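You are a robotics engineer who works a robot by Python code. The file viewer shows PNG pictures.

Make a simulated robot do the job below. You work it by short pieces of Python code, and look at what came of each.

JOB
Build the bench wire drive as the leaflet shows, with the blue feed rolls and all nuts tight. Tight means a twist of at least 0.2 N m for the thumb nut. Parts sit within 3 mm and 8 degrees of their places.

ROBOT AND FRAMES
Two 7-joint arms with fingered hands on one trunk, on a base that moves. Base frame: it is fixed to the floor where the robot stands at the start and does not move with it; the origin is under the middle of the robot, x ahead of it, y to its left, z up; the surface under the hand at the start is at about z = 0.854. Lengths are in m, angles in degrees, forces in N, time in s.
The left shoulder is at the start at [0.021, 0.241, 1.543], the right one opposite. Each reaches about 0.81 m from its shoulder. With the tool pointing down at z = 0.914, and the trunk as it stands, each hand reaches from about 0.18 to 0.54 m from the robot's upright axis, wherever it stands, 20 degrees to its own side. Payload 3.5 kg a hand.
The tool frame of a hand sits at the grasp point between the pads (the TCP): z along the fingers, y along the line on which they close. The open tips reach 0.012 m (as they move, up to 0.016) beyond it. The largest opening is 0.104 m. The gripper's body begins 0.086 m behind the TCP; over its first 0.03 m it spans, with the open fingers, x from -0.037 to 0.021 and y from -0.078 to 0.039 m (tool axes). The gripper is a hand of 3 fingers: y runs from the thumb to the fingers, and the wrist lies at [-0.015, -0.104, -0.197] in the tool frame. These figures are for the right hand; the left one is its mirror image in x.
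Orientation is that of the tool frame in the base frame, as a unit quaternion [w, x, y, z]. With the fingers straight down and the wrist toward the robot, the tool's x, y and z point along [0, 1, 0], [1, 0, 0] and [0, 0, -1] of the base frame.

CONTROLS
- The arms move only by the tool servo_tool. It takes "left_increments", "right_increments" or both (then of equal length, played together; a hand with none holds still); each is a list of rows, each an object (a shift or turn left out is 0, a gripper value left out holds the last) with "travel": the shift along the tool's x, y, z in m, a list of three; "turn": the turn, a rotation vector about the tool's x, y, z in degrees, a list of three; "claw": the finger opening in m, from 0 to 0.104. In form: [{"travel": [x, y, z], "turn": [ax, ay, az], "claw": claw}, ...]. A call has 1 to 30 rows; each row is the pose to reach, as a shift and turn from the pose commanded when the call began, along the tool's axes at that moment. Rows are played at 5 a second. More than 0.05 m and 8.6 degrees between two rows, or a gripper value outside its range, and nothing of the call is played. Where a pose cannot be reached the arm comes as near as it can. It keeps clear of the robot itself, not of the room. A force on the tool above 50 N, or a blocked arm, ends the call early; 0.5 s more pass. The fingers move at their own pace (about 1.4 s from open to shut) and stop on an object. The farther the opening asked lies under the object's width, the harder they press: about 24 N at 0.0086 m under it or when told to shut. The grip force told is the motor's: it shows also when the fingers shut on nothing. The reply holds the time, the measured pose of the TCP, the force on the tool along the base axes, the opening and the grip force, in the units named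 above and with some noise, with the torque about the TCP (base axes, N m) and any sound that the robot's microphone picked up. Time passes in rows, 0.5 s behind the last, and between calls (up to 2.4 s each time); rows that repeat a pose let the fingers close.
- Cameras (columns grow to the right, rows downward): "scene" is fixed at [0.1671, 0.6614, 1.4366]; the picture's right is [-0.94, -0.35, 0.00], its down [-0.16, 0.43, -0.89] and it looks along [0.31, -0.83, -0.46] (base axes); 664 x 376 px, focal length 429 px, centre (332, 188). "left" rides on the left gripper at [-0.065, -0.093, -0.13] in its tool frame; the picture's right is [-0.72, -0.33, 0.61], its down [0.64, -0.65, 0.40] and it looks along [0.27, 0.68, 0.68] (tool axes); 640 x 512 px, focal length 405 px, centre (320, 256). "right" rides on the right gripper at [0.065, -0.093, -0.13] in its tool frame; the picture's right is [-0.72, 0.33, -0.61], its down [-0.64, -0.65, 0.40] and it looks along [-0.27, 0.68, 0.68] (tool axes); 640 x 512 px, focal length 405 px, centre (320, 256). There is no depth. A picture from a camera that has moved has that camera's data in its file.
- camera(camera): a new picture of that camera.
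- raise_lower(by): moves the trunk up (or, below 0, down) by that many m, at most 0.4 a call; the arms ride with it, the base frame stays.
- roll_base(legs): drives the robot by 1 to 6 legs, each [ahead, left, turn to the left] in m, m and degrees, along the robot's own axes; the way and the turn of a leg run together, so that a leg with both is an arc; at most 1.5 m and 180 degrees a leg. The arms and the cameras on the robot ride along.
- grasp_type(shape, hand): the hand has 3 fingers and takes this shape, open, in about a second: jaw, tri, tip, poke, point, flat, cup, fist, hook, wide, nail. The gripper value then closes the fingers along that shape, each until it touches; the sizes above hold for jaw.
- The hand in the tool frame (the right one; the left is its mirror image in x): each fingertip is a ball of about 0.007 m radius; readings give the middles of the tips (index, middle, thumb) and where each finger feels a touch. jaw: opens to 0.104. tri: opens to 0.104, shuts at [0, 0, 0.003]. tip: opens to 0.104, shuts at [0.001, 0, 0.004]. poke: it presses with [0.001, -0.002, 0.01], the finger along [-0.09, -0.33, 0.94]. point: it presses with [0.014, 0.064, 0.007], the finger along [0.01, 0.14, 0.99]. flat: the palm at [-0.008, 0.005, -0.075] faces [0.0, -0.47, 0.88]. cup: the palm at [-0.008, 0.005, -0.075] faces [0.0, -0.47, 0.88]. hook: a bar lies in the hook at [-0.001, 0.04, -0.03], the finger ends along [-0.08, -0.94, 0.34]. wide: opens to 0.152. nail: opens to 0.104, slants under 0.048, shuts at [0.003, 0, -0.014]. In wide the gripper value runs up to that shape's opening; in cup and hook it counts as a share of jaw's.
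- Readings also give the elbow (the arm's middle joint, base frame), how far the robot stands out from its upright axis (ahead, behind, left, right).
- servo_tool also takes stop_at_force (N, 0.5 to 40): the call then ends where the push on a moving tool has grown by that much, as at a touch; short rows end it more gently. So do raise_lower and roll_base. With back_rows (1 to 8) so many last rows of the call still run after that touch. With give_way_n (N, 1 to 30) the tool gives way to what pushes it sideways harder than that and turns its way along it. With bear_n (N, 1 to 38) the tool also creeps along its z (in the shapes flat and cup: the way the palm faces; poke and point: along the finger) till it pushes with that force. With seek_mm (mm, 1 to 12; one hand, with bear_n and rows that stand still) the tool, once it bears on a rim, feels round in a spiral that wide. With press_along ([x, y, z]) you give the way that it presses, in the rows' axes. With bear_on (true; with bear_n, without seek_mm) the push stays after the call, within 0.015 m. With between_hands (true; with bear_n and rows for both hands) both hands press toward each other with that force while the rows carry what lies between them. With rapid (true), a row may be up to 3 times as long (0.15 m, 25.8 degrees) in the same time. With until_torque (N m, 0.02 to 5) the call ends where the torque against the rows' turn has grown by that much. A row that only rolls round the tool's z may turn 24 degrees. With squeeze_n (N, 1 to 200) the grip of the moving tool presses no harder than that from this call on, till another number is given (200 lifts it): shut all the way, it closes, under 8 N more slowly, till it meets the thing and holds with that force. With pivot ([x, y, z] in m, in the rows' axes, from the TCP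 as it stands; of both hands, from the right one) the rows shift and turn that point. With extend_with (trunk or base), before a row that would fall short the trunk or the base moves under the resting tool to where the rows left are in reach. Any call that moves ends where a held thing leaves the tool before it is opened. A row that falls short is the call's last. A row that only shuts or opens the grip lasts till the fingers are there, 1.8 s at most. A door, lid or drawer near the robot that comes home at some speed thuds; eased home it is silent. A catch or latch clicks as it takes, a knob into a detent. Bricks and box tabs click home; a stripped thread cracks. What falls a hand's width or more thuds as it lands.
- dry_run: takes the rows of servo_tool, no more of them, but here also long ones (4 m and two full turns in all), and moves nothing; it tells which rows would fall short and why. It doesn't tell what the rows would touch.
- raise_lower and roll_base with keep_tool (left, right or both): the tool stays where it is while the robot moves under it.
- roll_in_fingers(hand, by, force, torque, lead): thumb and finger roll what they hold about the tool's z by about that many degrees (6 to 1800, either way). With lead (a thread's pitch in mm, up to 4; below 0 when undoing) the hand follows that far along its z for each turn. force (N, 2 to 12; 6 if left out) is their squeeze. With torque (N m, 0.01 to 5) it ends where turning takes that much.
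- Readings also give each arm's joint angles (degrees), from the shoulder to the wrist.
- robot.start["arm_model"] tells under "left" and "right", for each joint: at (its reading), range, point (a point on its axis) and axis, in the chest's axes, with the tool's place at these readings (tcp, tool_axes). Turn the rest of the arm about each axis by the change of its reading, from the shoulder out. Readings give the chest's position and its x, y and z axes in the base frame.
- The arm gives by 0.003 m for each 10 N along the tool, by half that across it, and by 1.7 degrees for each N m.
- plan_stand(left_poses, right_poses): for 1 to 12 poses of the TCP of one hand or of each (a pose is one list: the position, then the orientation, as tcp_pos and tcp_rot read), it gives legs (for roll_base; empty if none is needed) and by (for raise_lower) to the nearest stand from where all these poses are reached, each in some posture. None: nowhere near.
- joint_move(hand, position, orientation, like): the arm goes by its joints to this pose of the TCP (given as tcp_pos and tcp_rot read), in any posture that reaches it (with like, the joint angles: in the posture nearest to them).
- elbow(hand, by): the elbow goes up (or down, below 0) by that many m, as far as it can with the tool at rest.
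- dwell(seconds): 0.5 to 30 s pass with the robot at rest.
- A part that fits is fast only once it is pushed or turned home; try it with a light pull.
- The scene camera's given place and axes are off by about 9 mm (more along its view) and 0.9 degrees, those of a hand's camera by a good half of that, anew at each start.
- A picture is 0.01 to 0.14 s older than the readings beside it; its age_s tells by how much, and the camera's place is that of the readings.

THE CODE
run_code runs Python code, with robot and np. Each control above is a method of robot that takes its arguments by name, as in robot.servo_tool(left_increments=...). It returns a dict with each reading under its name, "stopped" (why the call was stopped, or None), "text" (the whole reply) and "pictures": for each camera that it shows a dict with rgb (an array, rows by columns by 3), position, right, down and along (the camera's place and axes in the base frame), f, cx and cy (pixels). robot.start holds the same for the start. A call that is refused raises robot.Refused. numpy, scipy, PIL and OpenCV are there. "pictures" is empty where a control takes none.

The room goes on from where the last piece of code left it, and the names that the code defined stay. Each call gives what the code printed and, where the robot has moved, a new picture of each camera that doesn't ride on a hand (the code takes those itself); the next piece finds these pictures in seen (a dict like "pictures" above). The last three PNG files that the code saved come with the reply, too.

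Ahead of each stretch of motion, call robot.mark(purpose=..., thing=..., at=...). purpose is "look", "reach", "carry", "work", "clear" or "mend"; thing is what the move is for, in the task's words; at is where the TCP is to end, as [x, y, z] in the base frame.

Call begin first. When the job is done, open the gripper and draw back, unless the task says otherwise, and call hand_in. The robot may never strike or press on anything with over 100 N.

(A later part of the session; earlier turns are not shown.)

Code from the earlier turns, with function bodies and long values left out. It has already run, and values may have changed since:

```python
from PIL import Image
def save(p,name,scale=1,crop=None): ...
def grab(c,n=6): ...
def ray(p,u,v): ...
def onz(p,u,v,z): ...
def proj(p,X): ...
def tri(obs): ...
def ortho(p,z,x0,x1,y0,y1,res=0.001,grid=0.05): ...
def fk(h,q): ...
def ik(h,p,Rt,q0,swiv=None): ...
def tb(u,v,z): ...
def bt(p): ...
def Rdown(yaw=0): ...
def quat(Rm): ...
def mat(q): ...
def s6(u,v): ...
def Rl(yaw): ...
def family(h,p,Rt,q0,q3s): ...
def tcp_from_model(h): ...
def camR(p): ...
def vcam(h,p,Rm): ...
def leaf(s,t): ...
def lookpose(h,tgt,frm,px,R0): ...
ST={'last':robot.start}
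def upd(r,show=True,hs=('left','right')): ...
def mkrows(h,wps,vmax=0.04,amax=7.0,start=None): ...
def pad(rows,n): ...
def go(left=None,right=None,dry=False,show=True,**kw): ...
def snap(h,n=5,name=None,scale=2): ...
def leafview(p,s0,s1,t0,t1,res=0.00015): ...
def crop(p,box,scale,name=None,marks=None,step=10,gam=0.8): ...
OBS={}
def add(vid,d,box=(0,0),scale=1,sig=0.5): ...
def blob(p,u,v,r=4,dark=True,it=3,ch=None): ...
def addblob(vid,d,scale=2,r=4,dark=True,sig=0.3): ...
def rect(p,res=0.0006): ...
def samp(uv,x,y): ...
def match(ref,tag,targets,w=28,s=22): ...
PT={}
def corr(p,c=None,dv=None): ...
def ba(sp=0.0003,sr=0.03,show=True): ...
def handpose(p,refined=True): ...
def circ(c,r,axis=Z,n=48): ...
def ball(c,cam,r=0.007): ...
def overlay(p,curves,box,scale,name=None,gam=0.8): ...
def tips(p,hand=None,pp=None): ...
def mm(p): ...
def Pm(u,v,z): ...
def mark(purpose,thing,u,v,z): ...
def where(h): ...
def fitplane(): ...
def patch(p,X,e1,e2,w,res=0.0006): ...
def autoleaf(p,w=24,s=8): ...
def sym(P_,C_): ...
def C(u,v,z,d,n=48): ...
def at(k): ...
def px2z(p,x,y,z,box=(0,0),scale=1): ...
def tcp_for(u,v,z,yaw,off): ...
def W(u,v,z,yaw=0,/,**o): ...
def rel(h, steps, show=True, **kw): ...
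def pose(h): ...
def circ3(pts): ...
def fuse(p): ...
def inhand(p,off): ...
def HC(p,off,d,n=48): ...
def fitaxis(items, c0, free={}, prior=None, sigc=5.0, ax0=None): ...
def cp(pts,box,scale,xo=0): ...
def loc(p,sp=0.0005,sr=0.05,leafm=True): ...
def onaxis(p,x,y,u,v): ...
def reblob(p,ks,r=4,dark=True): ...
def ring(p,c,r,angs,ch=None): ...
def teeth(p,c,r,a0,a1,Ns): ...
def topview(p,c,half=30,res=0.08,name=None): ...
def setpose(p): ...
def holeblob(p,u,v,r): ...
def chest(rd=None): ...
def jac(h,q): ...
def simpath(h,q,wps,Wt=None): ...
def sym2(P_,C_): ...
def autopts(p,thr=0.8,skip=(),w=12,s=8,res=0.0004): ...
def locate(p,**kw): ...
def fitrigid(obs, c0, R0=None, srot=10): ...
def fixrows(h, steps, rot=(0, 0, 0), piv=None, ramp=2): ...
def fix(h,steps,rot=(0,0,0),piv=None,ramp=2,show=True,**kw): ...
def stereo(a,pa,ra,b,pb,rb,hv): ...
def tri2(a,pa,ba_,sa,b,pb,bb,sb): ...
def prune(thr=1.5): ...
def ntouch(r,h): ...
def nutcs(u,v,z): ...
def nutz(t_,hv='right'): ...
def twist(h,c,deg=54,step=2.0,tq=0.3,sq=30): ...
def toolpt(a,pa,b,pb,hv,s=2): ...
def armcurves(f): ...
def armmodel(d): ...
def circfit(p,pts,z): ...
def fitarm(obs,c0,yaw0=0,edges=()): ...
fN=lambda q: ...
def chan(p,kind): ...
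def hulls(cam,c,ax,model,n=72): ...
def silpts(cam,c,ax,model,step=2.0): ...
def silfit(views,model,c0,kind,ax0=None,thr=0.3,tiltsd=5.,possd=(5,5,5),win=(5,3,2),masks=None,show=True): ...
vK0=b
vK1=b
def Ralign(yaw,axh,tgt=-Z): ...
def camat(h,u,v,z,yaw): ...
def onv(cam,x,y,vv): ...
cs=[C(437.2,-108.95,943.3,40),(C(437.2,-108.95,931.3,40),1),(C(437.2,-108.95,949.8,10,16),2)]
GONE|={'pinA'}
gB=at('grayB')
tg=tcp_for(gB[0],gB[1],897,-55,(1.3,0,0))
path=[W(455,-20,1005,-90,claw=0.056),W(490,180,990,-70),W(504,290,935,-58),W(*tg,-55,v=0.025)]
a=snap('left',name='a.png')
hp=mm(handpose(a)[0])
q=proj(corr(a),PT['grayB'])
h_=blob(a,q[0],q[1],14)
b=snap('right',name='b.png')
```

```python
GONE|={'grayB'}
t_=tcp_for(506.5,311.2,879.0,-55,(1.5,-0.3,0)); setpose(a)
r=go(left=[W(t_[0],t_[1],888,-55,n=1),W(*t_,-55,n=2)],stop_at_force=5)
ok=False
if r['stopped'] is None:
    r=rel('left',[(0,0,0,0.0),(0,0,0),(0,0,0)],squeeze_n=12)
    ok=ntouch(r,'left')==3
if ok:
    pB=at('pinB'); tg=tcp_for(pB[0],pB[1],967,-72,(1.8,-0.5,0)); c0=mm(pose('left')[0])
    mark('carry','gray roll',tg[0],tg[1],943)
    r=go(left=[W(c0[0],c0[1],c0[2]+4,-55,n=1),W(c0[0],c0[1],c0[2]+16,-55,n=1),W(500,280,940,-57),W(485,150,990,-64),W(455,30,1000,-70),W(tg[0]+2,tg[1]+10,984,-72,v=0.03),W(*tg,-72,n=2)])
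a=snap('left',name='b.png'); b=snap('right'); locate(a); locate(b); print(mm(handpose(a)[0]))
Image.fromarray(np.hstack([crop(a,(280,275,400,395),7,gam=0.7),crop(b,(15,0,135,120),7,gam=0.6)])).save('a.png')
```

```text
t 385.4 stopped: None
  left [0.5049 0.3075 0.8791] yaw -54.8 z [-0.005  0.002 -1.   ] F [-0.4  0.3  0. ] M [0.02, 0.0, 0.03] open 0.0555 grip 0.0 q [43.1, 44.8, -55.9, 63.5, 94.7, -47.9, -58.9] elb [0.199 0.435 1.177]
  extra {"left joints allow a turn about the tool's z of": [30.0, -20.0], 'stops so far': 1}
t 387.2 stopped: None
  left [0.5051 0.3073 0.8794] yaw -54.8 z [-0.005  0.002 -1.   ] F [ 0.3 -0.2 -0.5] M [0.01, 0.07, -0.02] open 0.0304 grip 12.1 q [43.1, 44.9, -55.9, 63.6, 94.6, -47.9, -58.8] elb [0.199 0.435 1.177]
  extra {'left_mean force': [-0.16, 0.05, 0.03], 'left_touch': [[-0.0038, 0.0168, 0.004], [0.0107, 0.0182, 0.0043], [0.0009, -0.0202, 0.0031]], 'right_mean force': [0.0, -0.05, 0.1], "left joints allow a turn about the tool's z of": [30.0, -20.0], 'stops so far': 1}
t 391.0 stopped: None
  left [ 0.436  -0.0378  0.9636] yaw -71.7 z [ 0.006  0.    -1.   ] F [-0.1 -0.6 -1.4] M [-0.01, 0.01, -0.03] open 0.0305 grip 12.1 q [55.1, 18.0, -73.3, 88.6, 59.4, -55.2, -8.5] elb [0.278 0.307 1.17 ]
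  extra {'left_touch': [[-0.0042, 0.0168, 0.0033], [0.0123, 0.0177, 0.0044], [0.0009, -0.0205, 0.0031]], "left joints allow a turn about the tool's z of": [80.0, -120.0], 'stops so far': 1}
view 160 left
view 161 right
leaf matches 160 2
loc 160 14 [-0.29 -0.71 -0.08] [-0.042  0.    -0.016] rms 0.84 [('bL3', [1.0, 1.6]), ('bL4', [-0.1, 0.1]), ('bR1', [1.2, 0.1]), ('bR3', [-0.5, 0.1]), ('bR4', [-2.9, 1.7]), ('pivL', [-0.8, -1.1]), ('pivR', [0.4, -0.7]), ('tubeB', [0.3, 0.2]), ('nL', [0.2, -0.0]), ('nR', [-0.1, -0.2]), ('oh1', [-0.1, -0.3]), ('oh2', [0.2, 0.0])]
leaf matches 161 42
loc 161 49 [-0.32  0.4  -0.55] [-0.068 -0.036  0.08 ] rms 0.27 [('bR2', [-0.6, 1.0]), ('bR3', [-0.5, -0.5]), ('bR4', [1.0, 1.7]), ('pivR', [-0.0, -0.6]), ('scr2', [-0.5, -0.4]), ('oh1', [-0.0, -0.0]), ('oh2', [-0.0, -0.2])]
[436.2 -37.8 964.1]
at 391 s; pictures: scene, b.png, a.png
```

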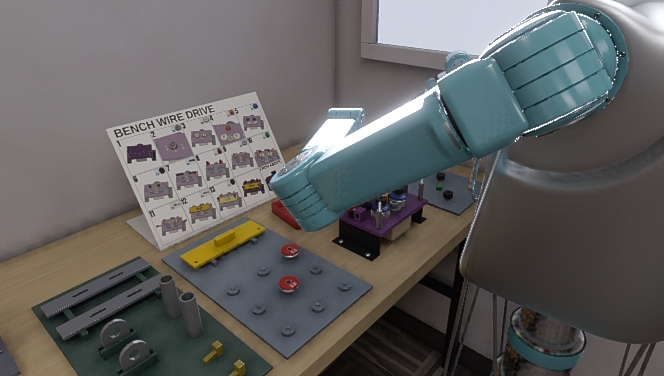

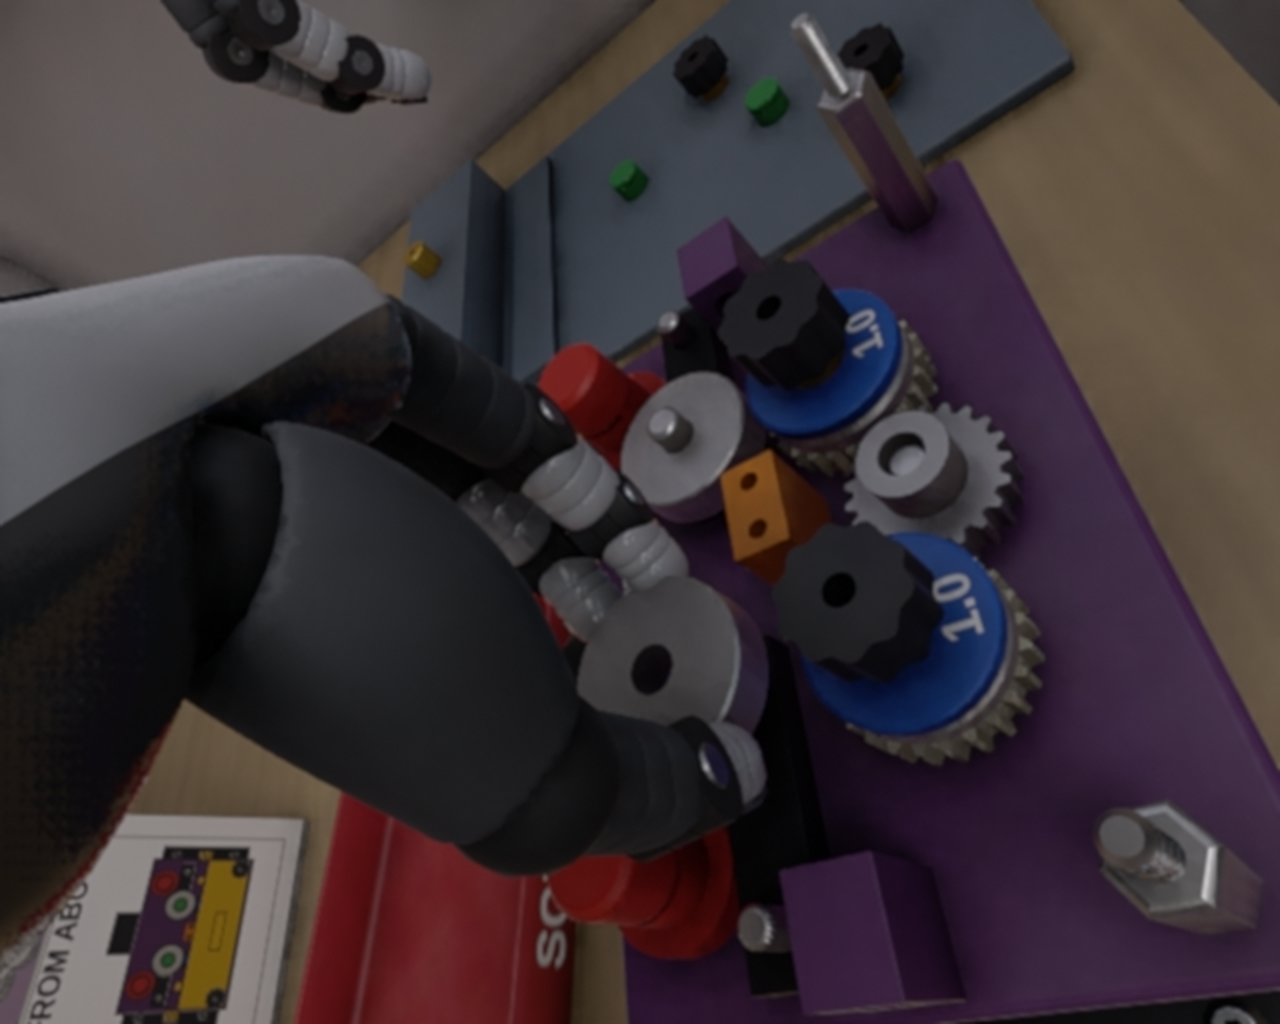

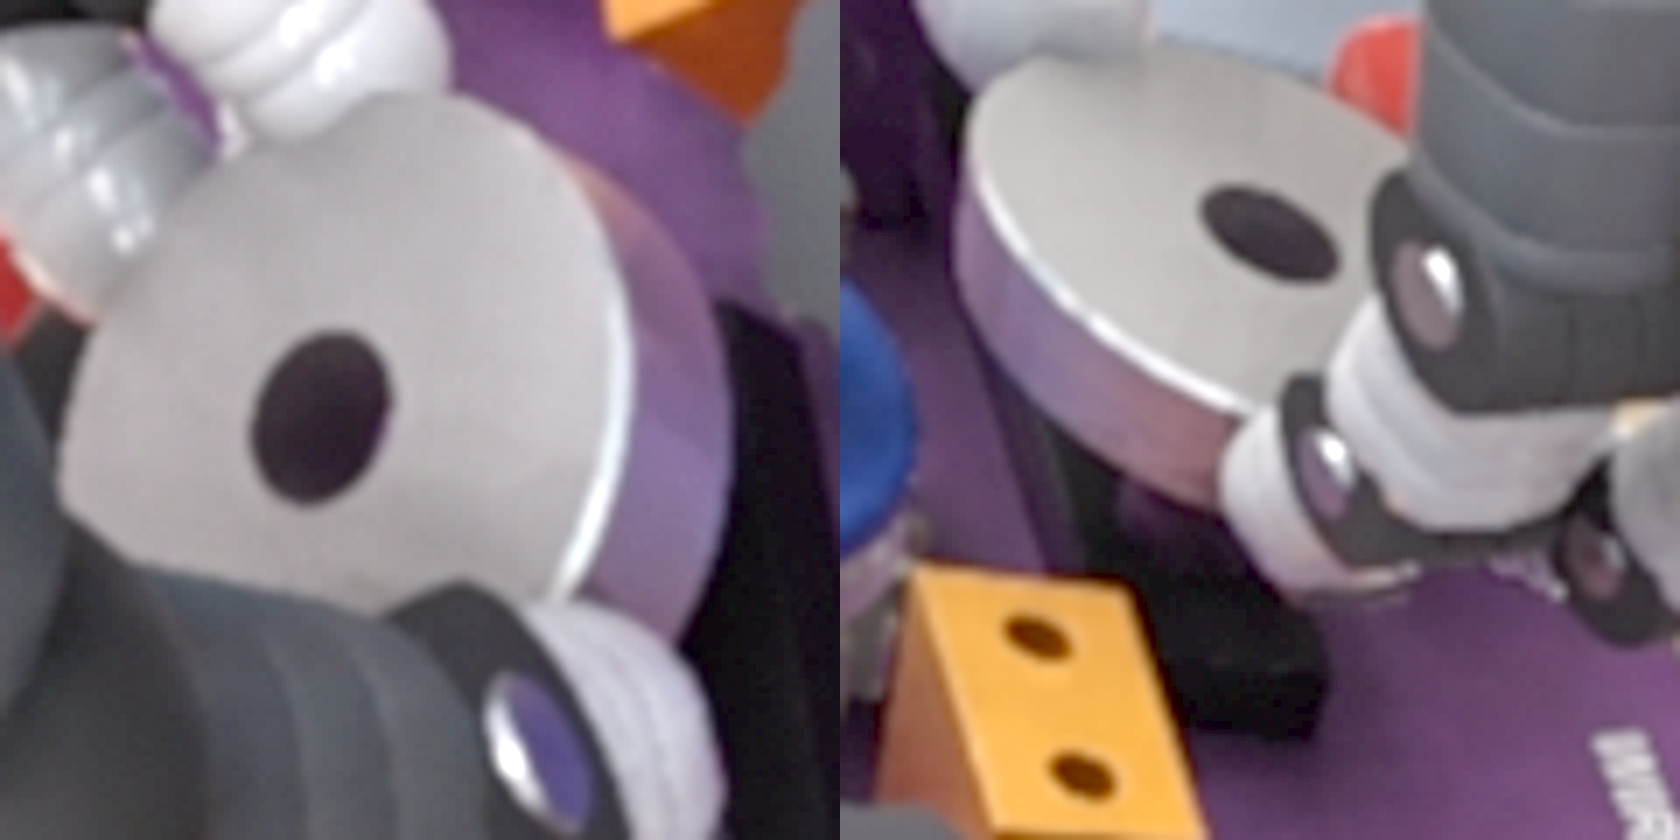

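```python
for k in ('bR4','bL3'): OBS.pop((a['id'],k),None)
loc(a)
ba_,bb_=(280,275),(15,0)
itA=[(a,cp([(321,418)],ba_,7),0,0),(a,cp([(450,92),(535,133),(598,215),(633,340),(620,470),(575,590),(60,480),(78,380),(135,260),(250,150),(370,95)],ba_,7),0.6,'D'),(a,cp([(670,235),(718,330),(733,450),(712,580)],ba_,7),11.4,'D')]
itB=[(b,cp([(1269,234)],bb_,7,840),0,0),(b,cp([(1180,42),(1300,80),(1390,135),(1000,75),(968,130),(985,215),(1050,305),(1140,370),(1240,417)],bb_,7,840),0.6,'D'),(b,cp([(955,260),(990,360),(1080,450),(1200,507)],bb_,7,840),11.4,'D')]
cG,aG,dG=fitaxis(itA+itB,Pm(437.5,-37.3,964),free={'D':(40.2,0.3)})
print('bottom',mm(cG+aG*0.012),at('pinB')); t0,Rm=handpose(a); print((Rm.T@(cG-t0)*1000).round(2))
```

```text
leaf matches 160 2
loc 160 12 [-0.3  -0.73 -0.08] [-0.045  0.003 -0.012] rms 0.43 [('bL4', [-0.1, 0.1]), ('bR1', [1.2, 0.2]), ('bR3', [-0.5, 0.1]), ('pivL', [-0.8, -1.1]), ('pivR', [0.4, -0.7]), ('tubeB', [0.3, 0.2]), ('nL', [0.2, -0.0]), ('nR', [-0.1, -0.1]), ('oh1', [-0.1, -0.2]), ('oh2', [0.2, 0.1])]
c [438.6 -36.1 963.9] axis [ 0.03   0.013 -0.999] tilt 1.9 {'D': 40.22} sd [0.12 0.1  0.12] [0.5 0.4] rms 0.68
bottom [439.  -35.9 951.9] [437.5116 -37.2544 949.8668]
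[ 2.84 -0.85  0.19]
at 391 s; pictures: none, as the robot has not moved
```

```python
r=fix('left',[(-0.8,-0.6,0.3),(-1.5,-1.25,0),(-1.5,-1.25,-1.5)]+[(-1.5,-1.25,-d) for d in (3,5,9,13,17,19.5,21,22,23)],rot=(-0.75,1.7,0),piv=(439,-35.9,951.9),stop_at_force=3)
a=snap('left'); b=snap('right'); locate(a,skip=('bR4','bL3')); locate(b); hp=mm(handpose(a)[0]); print(hp)
cs=[C(437.5,-37.1,943.1,40),(C(437.5,-37.1,931.3,40),1),(C(437.5,-37.1,949.8,10,16),2)]
Image.fromarray(np.hstack([overlay(a,cs,(280,275,400,395),7,gam=0.7),overlay(b,cs,(10,10,130,130),7,gam=0.6)])).save('a.png')
```

```text
t 393.7 stopped: None
  left [ 0.4349 -0.0392  0.9426] yaw -71.8 z [-0.029 -0.008 -1.   ] F [0.2 0.9 1.4] M [-0.02, -0.01, -0.02] open 0.0308 grip 11.9 q [53.4, 16.9, -73.4, 84.2, 61.6, -53.0, -12.1] elb [0.272 0.3   1.163]
  extra {'left_touch': [[-0.0052, 0.0166, 0.0038], [0.0101, 0.0167, 0.0042], [-0.0001, -0.02, 0.0029]], "left joints allow a turn about the tool's z of": [70.0, -110.0], 'stops so far': 1}
view 162 left
view 163 right
leaf matches 162 0
loc 162 10 [-0.51 -0.18  0.32] [ 0.009 -0.017  0.004] rms 0.59 [('bL4', [-0.1, 0.0]), ('bR1', [1.3, 0.2]), ('bR3', [-0.8, 0.4]), ('pivL', [-0.3, -1.3]), ('pivR', [0.5, -0.6]), ('capA', [0.9, -1.0]), ('tubeB', [-0.1, 0.0]), ('nR', [0.0, -0.1]), ('oh1', [0.0, -0.2]), ('oh2', [0.3, 0.2])]
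leaf matches 163 42
loc 163 50 [-0.25  0.33 -0.47] [-0.068 -0.035  0.075] rms 0.27 [('bR2', [-0.7, 1.0]), ('bR3', [-0.8, -0.5]), ('bR4', [0.8, 1.7]), ('pivR', [-0.2, -0.6]), ('scr2', [-0.6, -0.3]), ('oh1', [0.2, -0.1]), ('oh2', [-0.1, -0.1]), ('pinB', [0.3, 0.2])]
[435.3 -39.3 942.6]
at 394 s; pictures: scene, a.png
```

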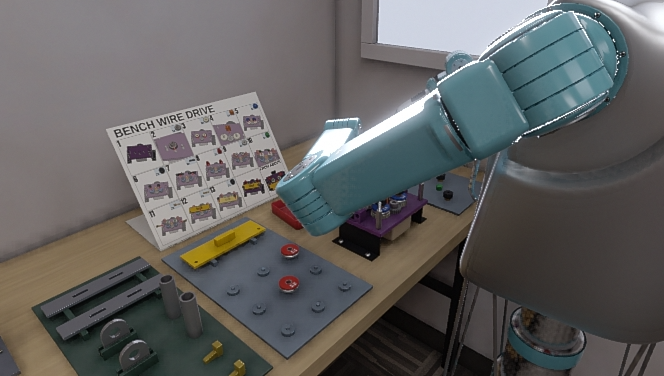

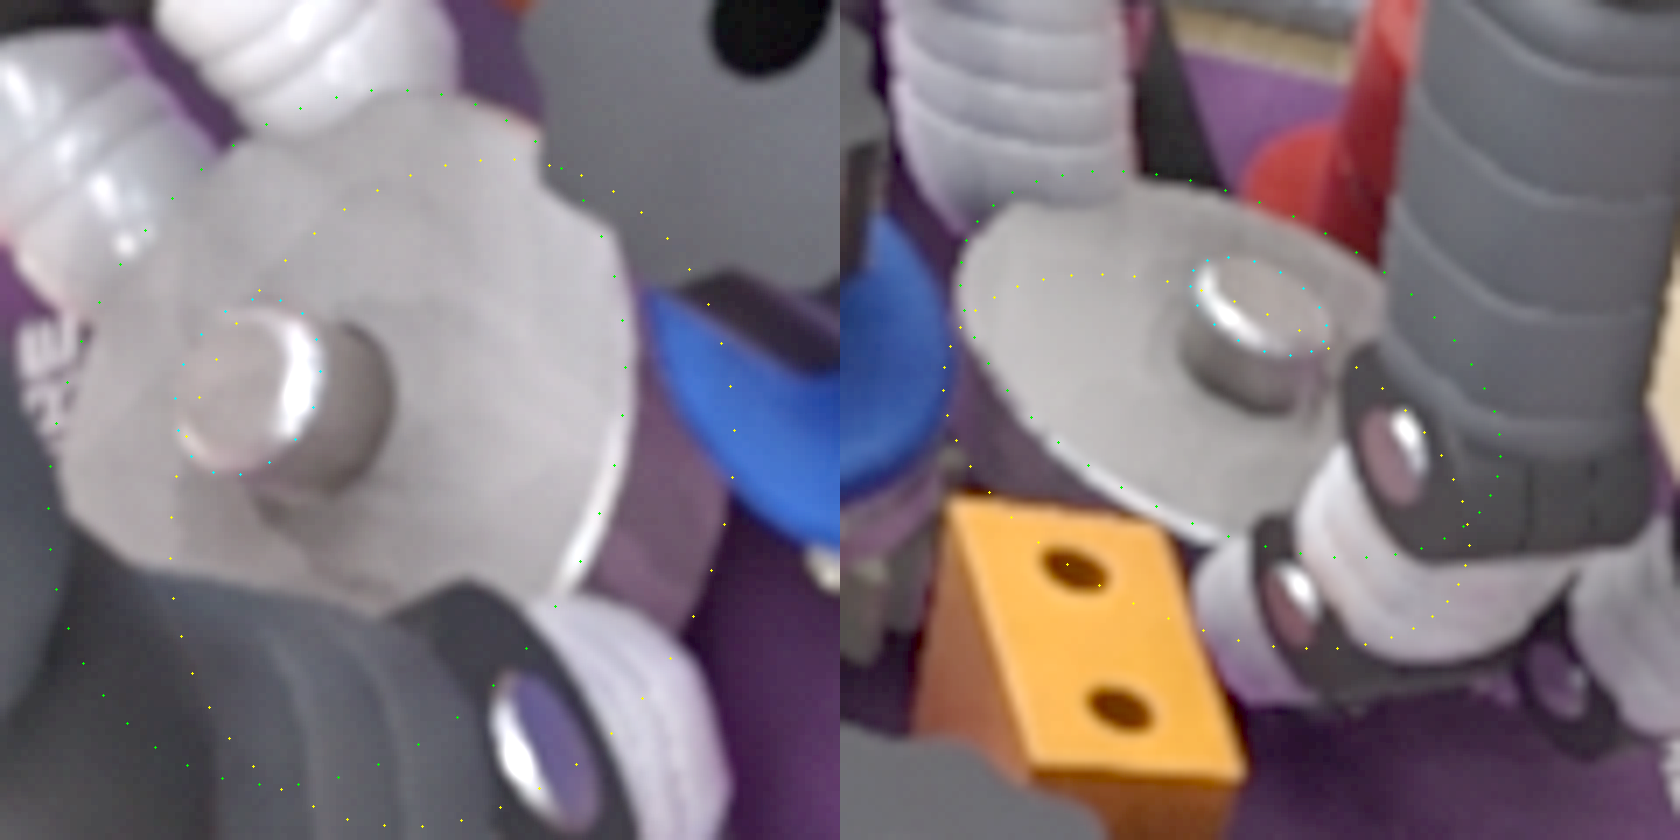

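```python
mark('clear','gray roll',435.3,-39.3,985)
r=rel('left',[(0,0,1.5,0.043),(0,0,1.5,0.043),(0,0,16,0.043),(0,0,44,0.043)])
for H_,D_ in [(10,17),(11,17),(11,18),(12,18),(13,18)]:
    Cm=[[(0,D_-2),(1,D_),(H_,D_)]]; print(H_,D_,end=' '); silfit([vK0,vK1],Cm,(488.5,-365.5,860.4+H_),'green',tiltsd=0.05,win=(4,2))
print(at('capA'),at('capB'))
pr=[W(470,-320,960,5),W(488.5,-365.5,895,-10),W(488.5,-365.5,871.5,-10)]
for w,o in zip(pr,simpath('right',ST['last']['right_joint angles'],pr)): print(mm(w[0]),o)
```

```text
t 394.9 stopped: None
  left [ 0.4348 -0.0402  0.9852] yaw -71.8 z [-0.029 -0.008 -1.   ] F [ 0.8 -0.4 -0.4] M [0.0, -0.01, 0.01] open 0.0416 grip 0.2 q [56.5, 18.1, -71.6, 89.7, 62.4, -58.0, -8.1] elb [0.28  0.304 1.173]
  extra {"left joints allow a turn about the tool's z of": [80.0, -110.0], 'stops so far': 1}
10 17 top [ 487.93 -365.47  872.22] end [ 487.93 -365.47  862.22] axis [ 0. -0. -1.] sd [0.22 0.09 0.39 0.05 0.05] grow [1.25 0.69] n [54, 37] med res 0.37
11 17 top [ 488.16 -365.48  872.06] end [ 488.16 -365.49  861.06] axis [ 0. -0. -1.] sd [0.19 0.07 0.33 0.05 0.05] grow [1.03 0.64] n [57, 41] med res 0.31
11 18 top [ 488.12 -365.48  872.13] end [ 488.12 -365.48  861.13] axis [ 0. -0. -1.] sd [0.19 0.07 0.32 0.05 0.05] grow [0.05 0.05] n [58, 43] med res 0.32
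12 18 top [ 488.17 -365.49  872.46] end [ 488.17 -365.49  860.46] axis [-0. -0. -1.] sd [0.16 0.05 0.28 0.05 0.05] grow [-0.27 -0.23] n [59, 44] med res 0.22
13 18 top [ 488.21 -365.45  872.88] end [ 488.21 -365.45  859.88] axis [ 0. -0. -1.] sd [0.14 0.05 0.25 0.05 0.05] grow [-0.6  -0.51] n [60, 45] med res 0.19
[ 488.6119 -365.7925  870.922 ] [ 405.7722 -343.9727  871.0504]
[ 470. -320.  960.] (array([ 12.2,  37.8, -11.9, 106.4,  30.9, -69.1,  15.3]), array([ 102.5, -419.8, 1106.7]))
[ 488.5 -365.5  895. ] (array([ 12.1,  31.8, -10.5,  91.8,  19.5, -60.8,  22.7]), array([ 105. , -394.4, 1089.8]))
[ 488.5 -365.5  871.5] (array([ 11.9,  30.5, -11.3,  87.6,  18.4, -56.6,  22.2]), array([ 104.8, -388. , 1085.9]))
at 395 s; pictures: scene, a.png
```

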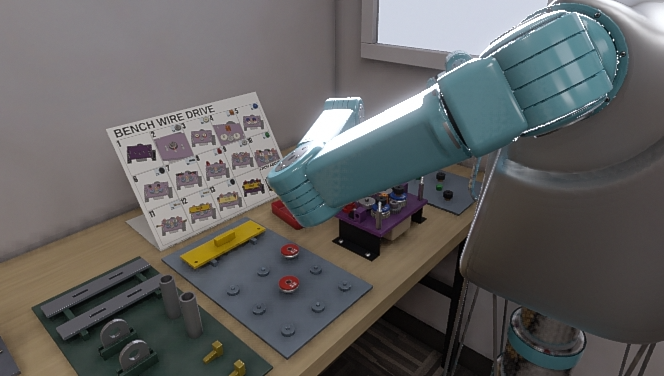

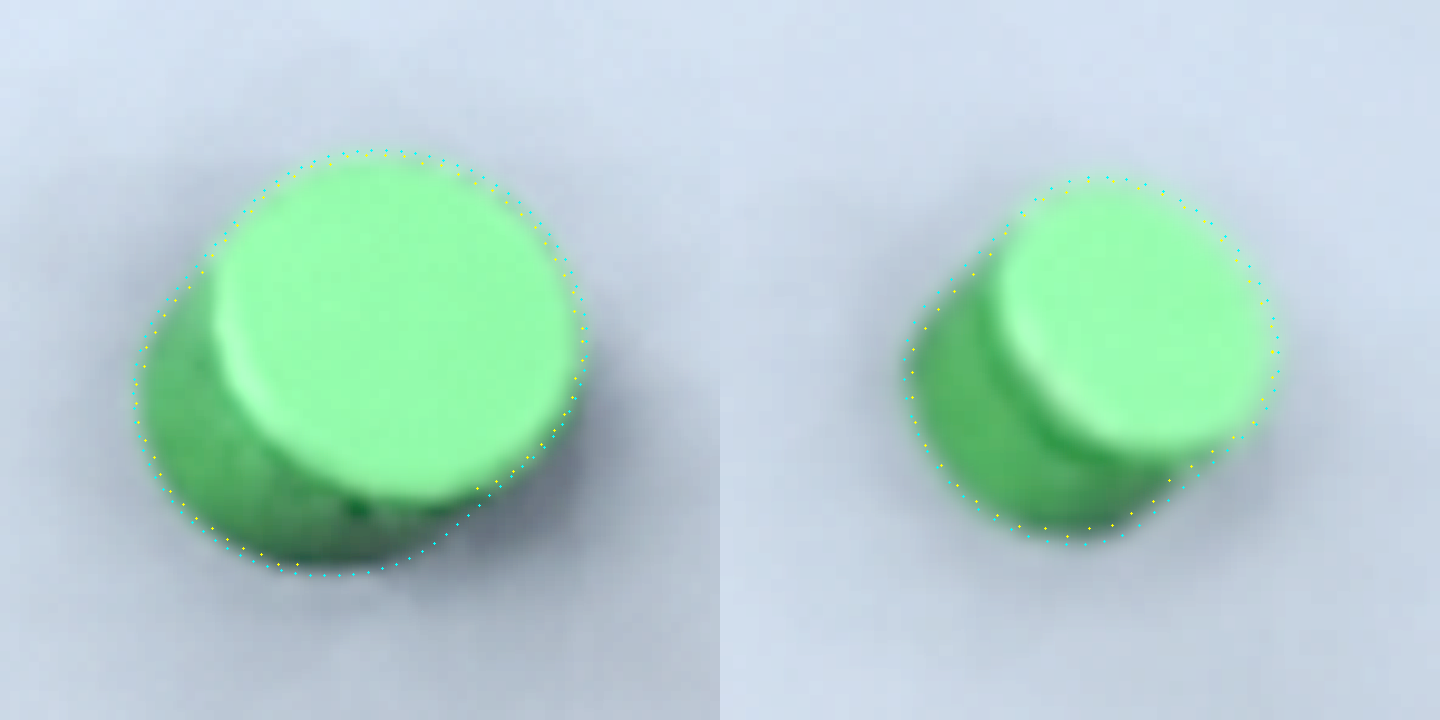

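```python
CAP=[[(0,15.8),(0.9,17.6),(12.2,17.6)]]
mark('reach','green cap',488.2,-365.5,872)
pr=[W(470,-320,960,5,n=5,claw=0.029),W(487,-363,905,-10,n=3),W(488.2,-365.5,888,-10,n=2)]
pl=[W(430,10,1015,-62,n=3),W(425,98,1032,-48,n=4)]
r=go(left=pl,right=pr); print(r['stands out'])
a=snap('left',name='b.png'); locate(a); b=snap('right'); locate(b); print(mm(handpose(b)[0]))
cC,aC=silfit([b],CAP,(488.2,-365.5,872.6),'green',tiltsd=0.05,possd=(5,5,0.3))
```

```text
t 397.3 stopped: None
  left [0.424  0.098  1.0322] yaw -48.4 z [ 0.003 -0.001 -1.   ] F [ 0.1 -0.3  0.6] M [0.0, 0.0, 0.03] open 0.0415 grip 0.1 q [52.5, 43.1, -64.2, 117.4, 51.5, -63.8, 18.9] elb [0.228 0.43  1.202]
  right [ 0.486  -0.3663  0.8884] yaw -9.9 z [-0.003  0.003 -1.   ] F [-0.  -0.5 -0.3] M [-0.03, 0.02, 0.01] open 0.0276 grip 0.1 q [11.6, 31.9, -10.9, 91.1, 19.4, -59.6, 22.9] elb [ 0.104 -0.396  1.09 ]
  extra {"left joints allow a turn about the tool's z of": [190.0, -70.0], "right joints allow a turn about the tool's z of": [120.0, -100.0], 'stops so far': 1}
[0.545, 0.24, 0.499, 0.463]
view 164 left
leaf matches 164 7
loc 164 22 [ 0.11 -0.29  0.25] [-0.017 -0.02   0.05 ] rms 0.53 [('bL1', [0.1, 0.1]), ('bL2', [1.6, -2.3]), ('bL3', [0.5, -0.8]), ('bL4', [0.9, -1.4]), ('bR1', [0.4, 0.4]), ('pivL', [-0.2, -0.2]), ('pivR', [0.1, 0.5]), ('redA', [-0.2, 0.1]), ('scr3', [0.0, -0.1]), ('scr4', [0.2, -0.1]), ('tubeA', [-0.1, 0.1]), ('nL', [0.0, 0.1]), ('nR', [-0.2, -0.0]), ('oh1', [-0.2, -0.1]), ('oh2', [-0.1, 0.0])]
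view 165 right
leaf matches 165 0
loc 165 1 [-0.63  0.32  0.1 ] [-0.013 -0.015 -0.008] rms 0.07 [('tubeA', [-0.1, 0.1])]
[ 485.4 -365.5  887.6]
top [ 487.58 -365.34  872.64] end [ 487.58 -365.34  860.44] axis [-0. -0. -1.] sd [0.16 0.16 0.31 0.05 0.05] grow [0.08] n [63] med res 0.21
at 397 s; pictures: scene, b.png, a.png
```

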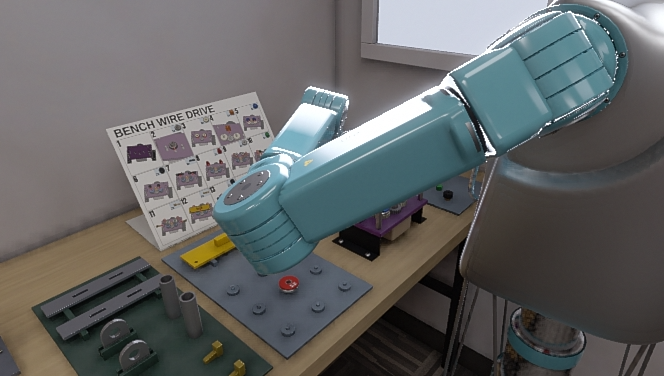

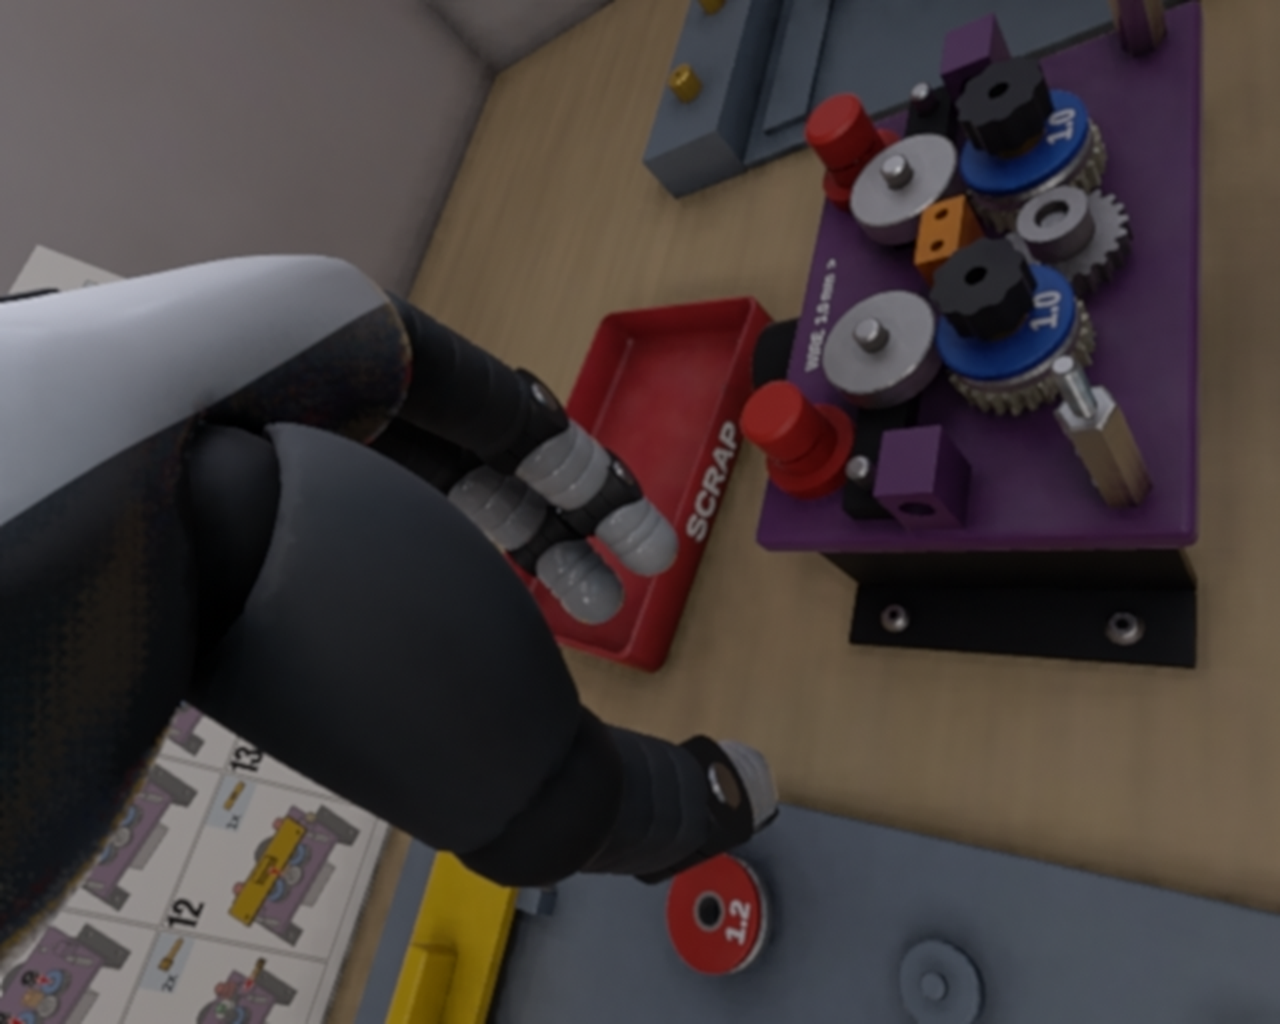

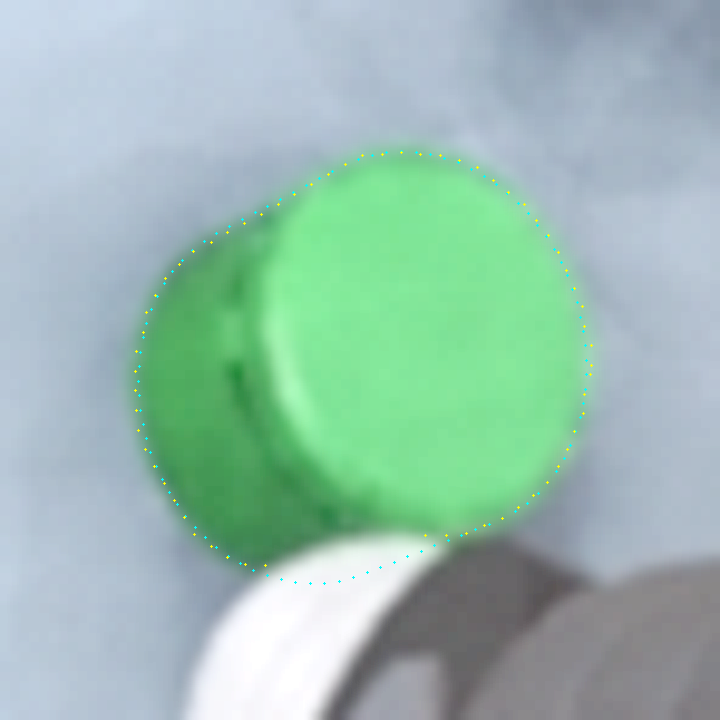

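```python
GONE|={'capA'}; vL0=a
t_=tcp_for(487.8,-365.4,872.0,-10,(-0.6,0,0)); setpose(b)
r=go(right=[W(t_[0],t_[1],879,-10,n=1),W(*t_,-10,n=2)],stop_at_force=3)
r=rel('right',[(0,0,0,0.0),(0,0,0),(0,0,0)],squeeze_n=12)
if ntouch(r,'right')==3:
    mark('carry','green cap',437.5,-37.2,955)
    r=rel('right',[(0,0,3),(0,0,12),(0,0,28)])
b=snap('right'); locate(b); hp=mm(handpose(b)[0]); print(hp)
cC,aC=silfit([b],CAP,(hp[0],hp[1],hp[2]+0.6),'green',tiltsd=3,possd=(3,3,0.7))
t0,Rm=handpose(b); offC=Rm.T@(cC+aC*0.0122-t0)*1000; print('in hand top',(Rm.T@(cC-t0)*1000).round(2),'end',offC.round(2),'axis',(Rm.T@aC).round(3))
```

```text
t 398.4 stopped: None
  right [ 0.4897 -0.366   0.8727] yaw -9.9 z [ 0.003 -0.005 -1.   ] F [-0.   0.3  0.3] M [-0.01, -0.02, 0.01] open 0.0276 grip 0.0 q [11.8, 30.7, -11.7, 88.0, 18.0, -56.6, 22.6] elb [ 0.101 -0.389  1.086]
  extra {"right joints allow a turn about the tool's z of": [120.0, -90.0], 'stops so far': 1}
t 400.4 stopped: None
  right [ 0.4896 -0.3659  0.8729] yaw -9.9 z [ 0.003 -0.005 -1.   ] F [-0.5 -0.5  0.4] M [0.01, 0.03, 0.03] open 0.0102 grip 10.0 q [11.8, 30.7, -11.7, 88.0, 18.0, -56.7, 22.6] elb [ 0.101 -0.389  1.086]
  extra {'left_mean force': [0.14, -0.24, -0.01], 'right_mean force': [0.11, -0.21, -0.08], 'right_touch': [[0.0047, 0.0066, 0.0037], [-0.0058, 0.0077, 0.0037], [0.0013, -0.0092, 0.0037]], "right joints allow a turn about the tool's z of": [120.0, -90.0], 'stops so far': 1}
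t 401.4 stopped: None
  right [ 0.4893 -0.3651  0.9006] yaw -9.9 z [ 0.003 -0.005 -1.   ] F [-1.1  0.2 -0.4] M [0.02, 0.0, -0.02] open 0.0113 grip 11.3 q [12.0, 32.2, -10.7, 93.0, 19.2, -61.5, 23.3] elb [ 0.103 -0.396  1.091]
  extra {'right_touch': [[0.005, 0.0074, 0.0042], [-0.0055, 0.0088, 0.0034], [-0.0003, -0.0087, 0.0041]], "right joints allow a turn about the tool's z of": [130.0, -100.0], 'stops so far': 1}
view 166 right
leaf matches 166 0
loc 166 1 [-0.53  0.36  0.09] [-0.014 -0.015 -0.008] rms 0.07 [('tubeA', [-0.1, 0.1])]
[ 488.8 -364.5  899.4]
top [ 488.09 -365.01  900.19] end [ 488.22 -364.73  887.99] axis [ 0.011  0.023 -1.   ] sd [0.53 0.52 0.76 2.55 2.18] grow [0.22] n [43] med res 0.30
in hand top [-0.63 -0.65 -0.78] end [-0.27 -0.61 11.41] axis [0.03  0.004 1.   ]
at 401 s; pictures: scene, a.png
```

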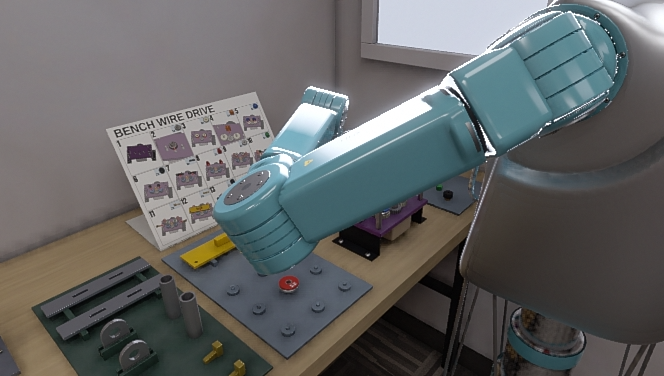

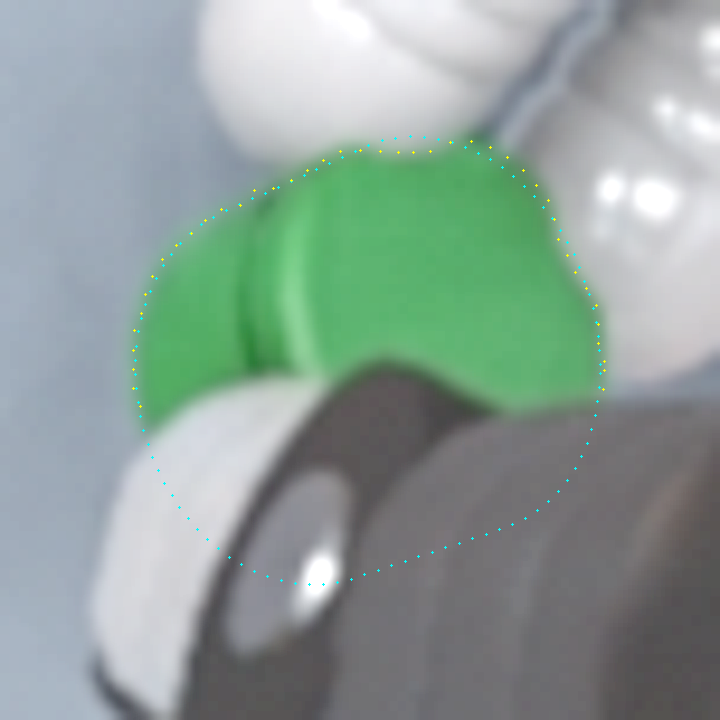

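```python
pB=at('pinB'); tg=tcp_for(pB[0],pB[1],956,48,offC); print(tg)
path=[W(485,-330,945,-5),W(470,-200,1000,18),W(450,-90,1000,42),W(tg[0]+2,tg[1]-8,982,48,v=0.03),W(*tg,48,n=2)]
for w,o in zip(path,simpath('right',ST['last']['right_joint angles'],path)): print(mm(w[0]),o)
setpose(b); r=go(right=path)
b=snap('right',name='b.png'); a=snap('left'); locate(a,skip=('bL3','bL2','bL4')); locate(b); hp=mm(handpose(b)[0]); print(hp)
cC,aC=silfit([b,a],CAP,mm(inhand(b,(-0.6,-0.6,-0.8))),'green',tiltsd=3,possd=(3,3,3),win=(4,3,2)); print(pB)
```

```text
[437.7 -36.6 967.4]
[ 485. -330.  945.] (array([ 13.5,  33.2, -11.9, 102.3,  21.8, -70. ,  22.8]), array([ 111.3, -400.7, 1095.7]))
[ 470. -200. 1000.] (array([ 22. ,  29.2, -23. , 112.9,  28.2, -80. ,  14.6]), array([ 149.4, -377.6, 1096.3]))
[ 450.  -90. 1000.] (array([ 28.7,  22. , -34.4, 109.5,  34.9, -79.2,   1.4]), array([ 182.5, -338.2, 1095. ]))
[439.7 -44.6 982. ] (array([ 29.4,  17.4, -39.4, 105.7,  33.5, -76.7,  -1.5]), array([ 187.3, -313.3, 1089.4]))
[437.7 -36.6 967.4] (array([ 28.3,  16.4, -40.6, 103.9,  31.9, -74.5,  -1.7]), array([ 183.1, -307.8, 1085.4]))
t 404.7 stopped: None
  right [ 0.439  -0.0377  0.9694] yaw 47.8 z [-0.006  0.001 -1.   ] F [0.4 0.7 0.8] M [0.0, -0.01, 0.0] open 0.011 grip 12.0 q [28.7, 16.5, -40.5, 103.8, 32.4, -74.9, -1.3] elb [ 0.183 -0.309  1.089]
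  extra {'right_touch': [[0.0055, 0.0062, 0.0046], [-0.0056, 0.008, 0.0028], [0.0005, -0.0076, 0.0035]], "right joints allow a turn about the tool's z of": [70.0, -140.0], 'stops so far': 1}
view 167 right
view 168 left
leaf matches 168 8
loc 168 21 [-0.   -0.32  0.29] [0.006 0.008 0.006] rms 0.70 [('bL1', [0.1, -0.0]), ('bR1', [0.5, 0.5]), ('bR3', [-0.4, -0.1]), ('pivL', [-0.1, -1.1]), ('pivR', [0.0, 0.7]), ('redA', [-0.3, -0.0]), ('studL', [3.5, -2.3]), ('scr3', [0.1, 0.1]), ('scr4', [0.2, 0.1]), ('nL', [0.1, 0.0]), ('nR', [-0.1, 0.1]), ('oh1', [-0.1, 0.1]), ('oh2', [-0.1, 0.1])]
leaf matches 167 25
loc 167 34 [ 0.03  0.44 -0.15] [0.004 0.018 0.086] rms 0.15 [('bL2', [-0.2, 0.2]), ('bL4', [-0.4, 0.6]), ('gholeR', [0.1, -0.1]), ('pivL', [-0.5, 0.3]), ('redA', [-0.2, -0.1]), ('redB', [0.1, -0.3]), ('nL', [0.0, -0.2]), ('oh1', [0.1, 0.1]), ('oh2', [0.1, -0.3])]
[438.8 -38.  969.1]
top [438.21 -39.31 969.28] end [440.34 -37.75 957.37] axis [ 0.175  0.128 -0.976] sd [0.28 0.2  0.28 2.41 1.48] grow [0.54 0.04] n [42, 26] med res 0.32
[437.5116 -37.2544 949.8668]
at 405 s; pictures: scene, b.png, a.png
```

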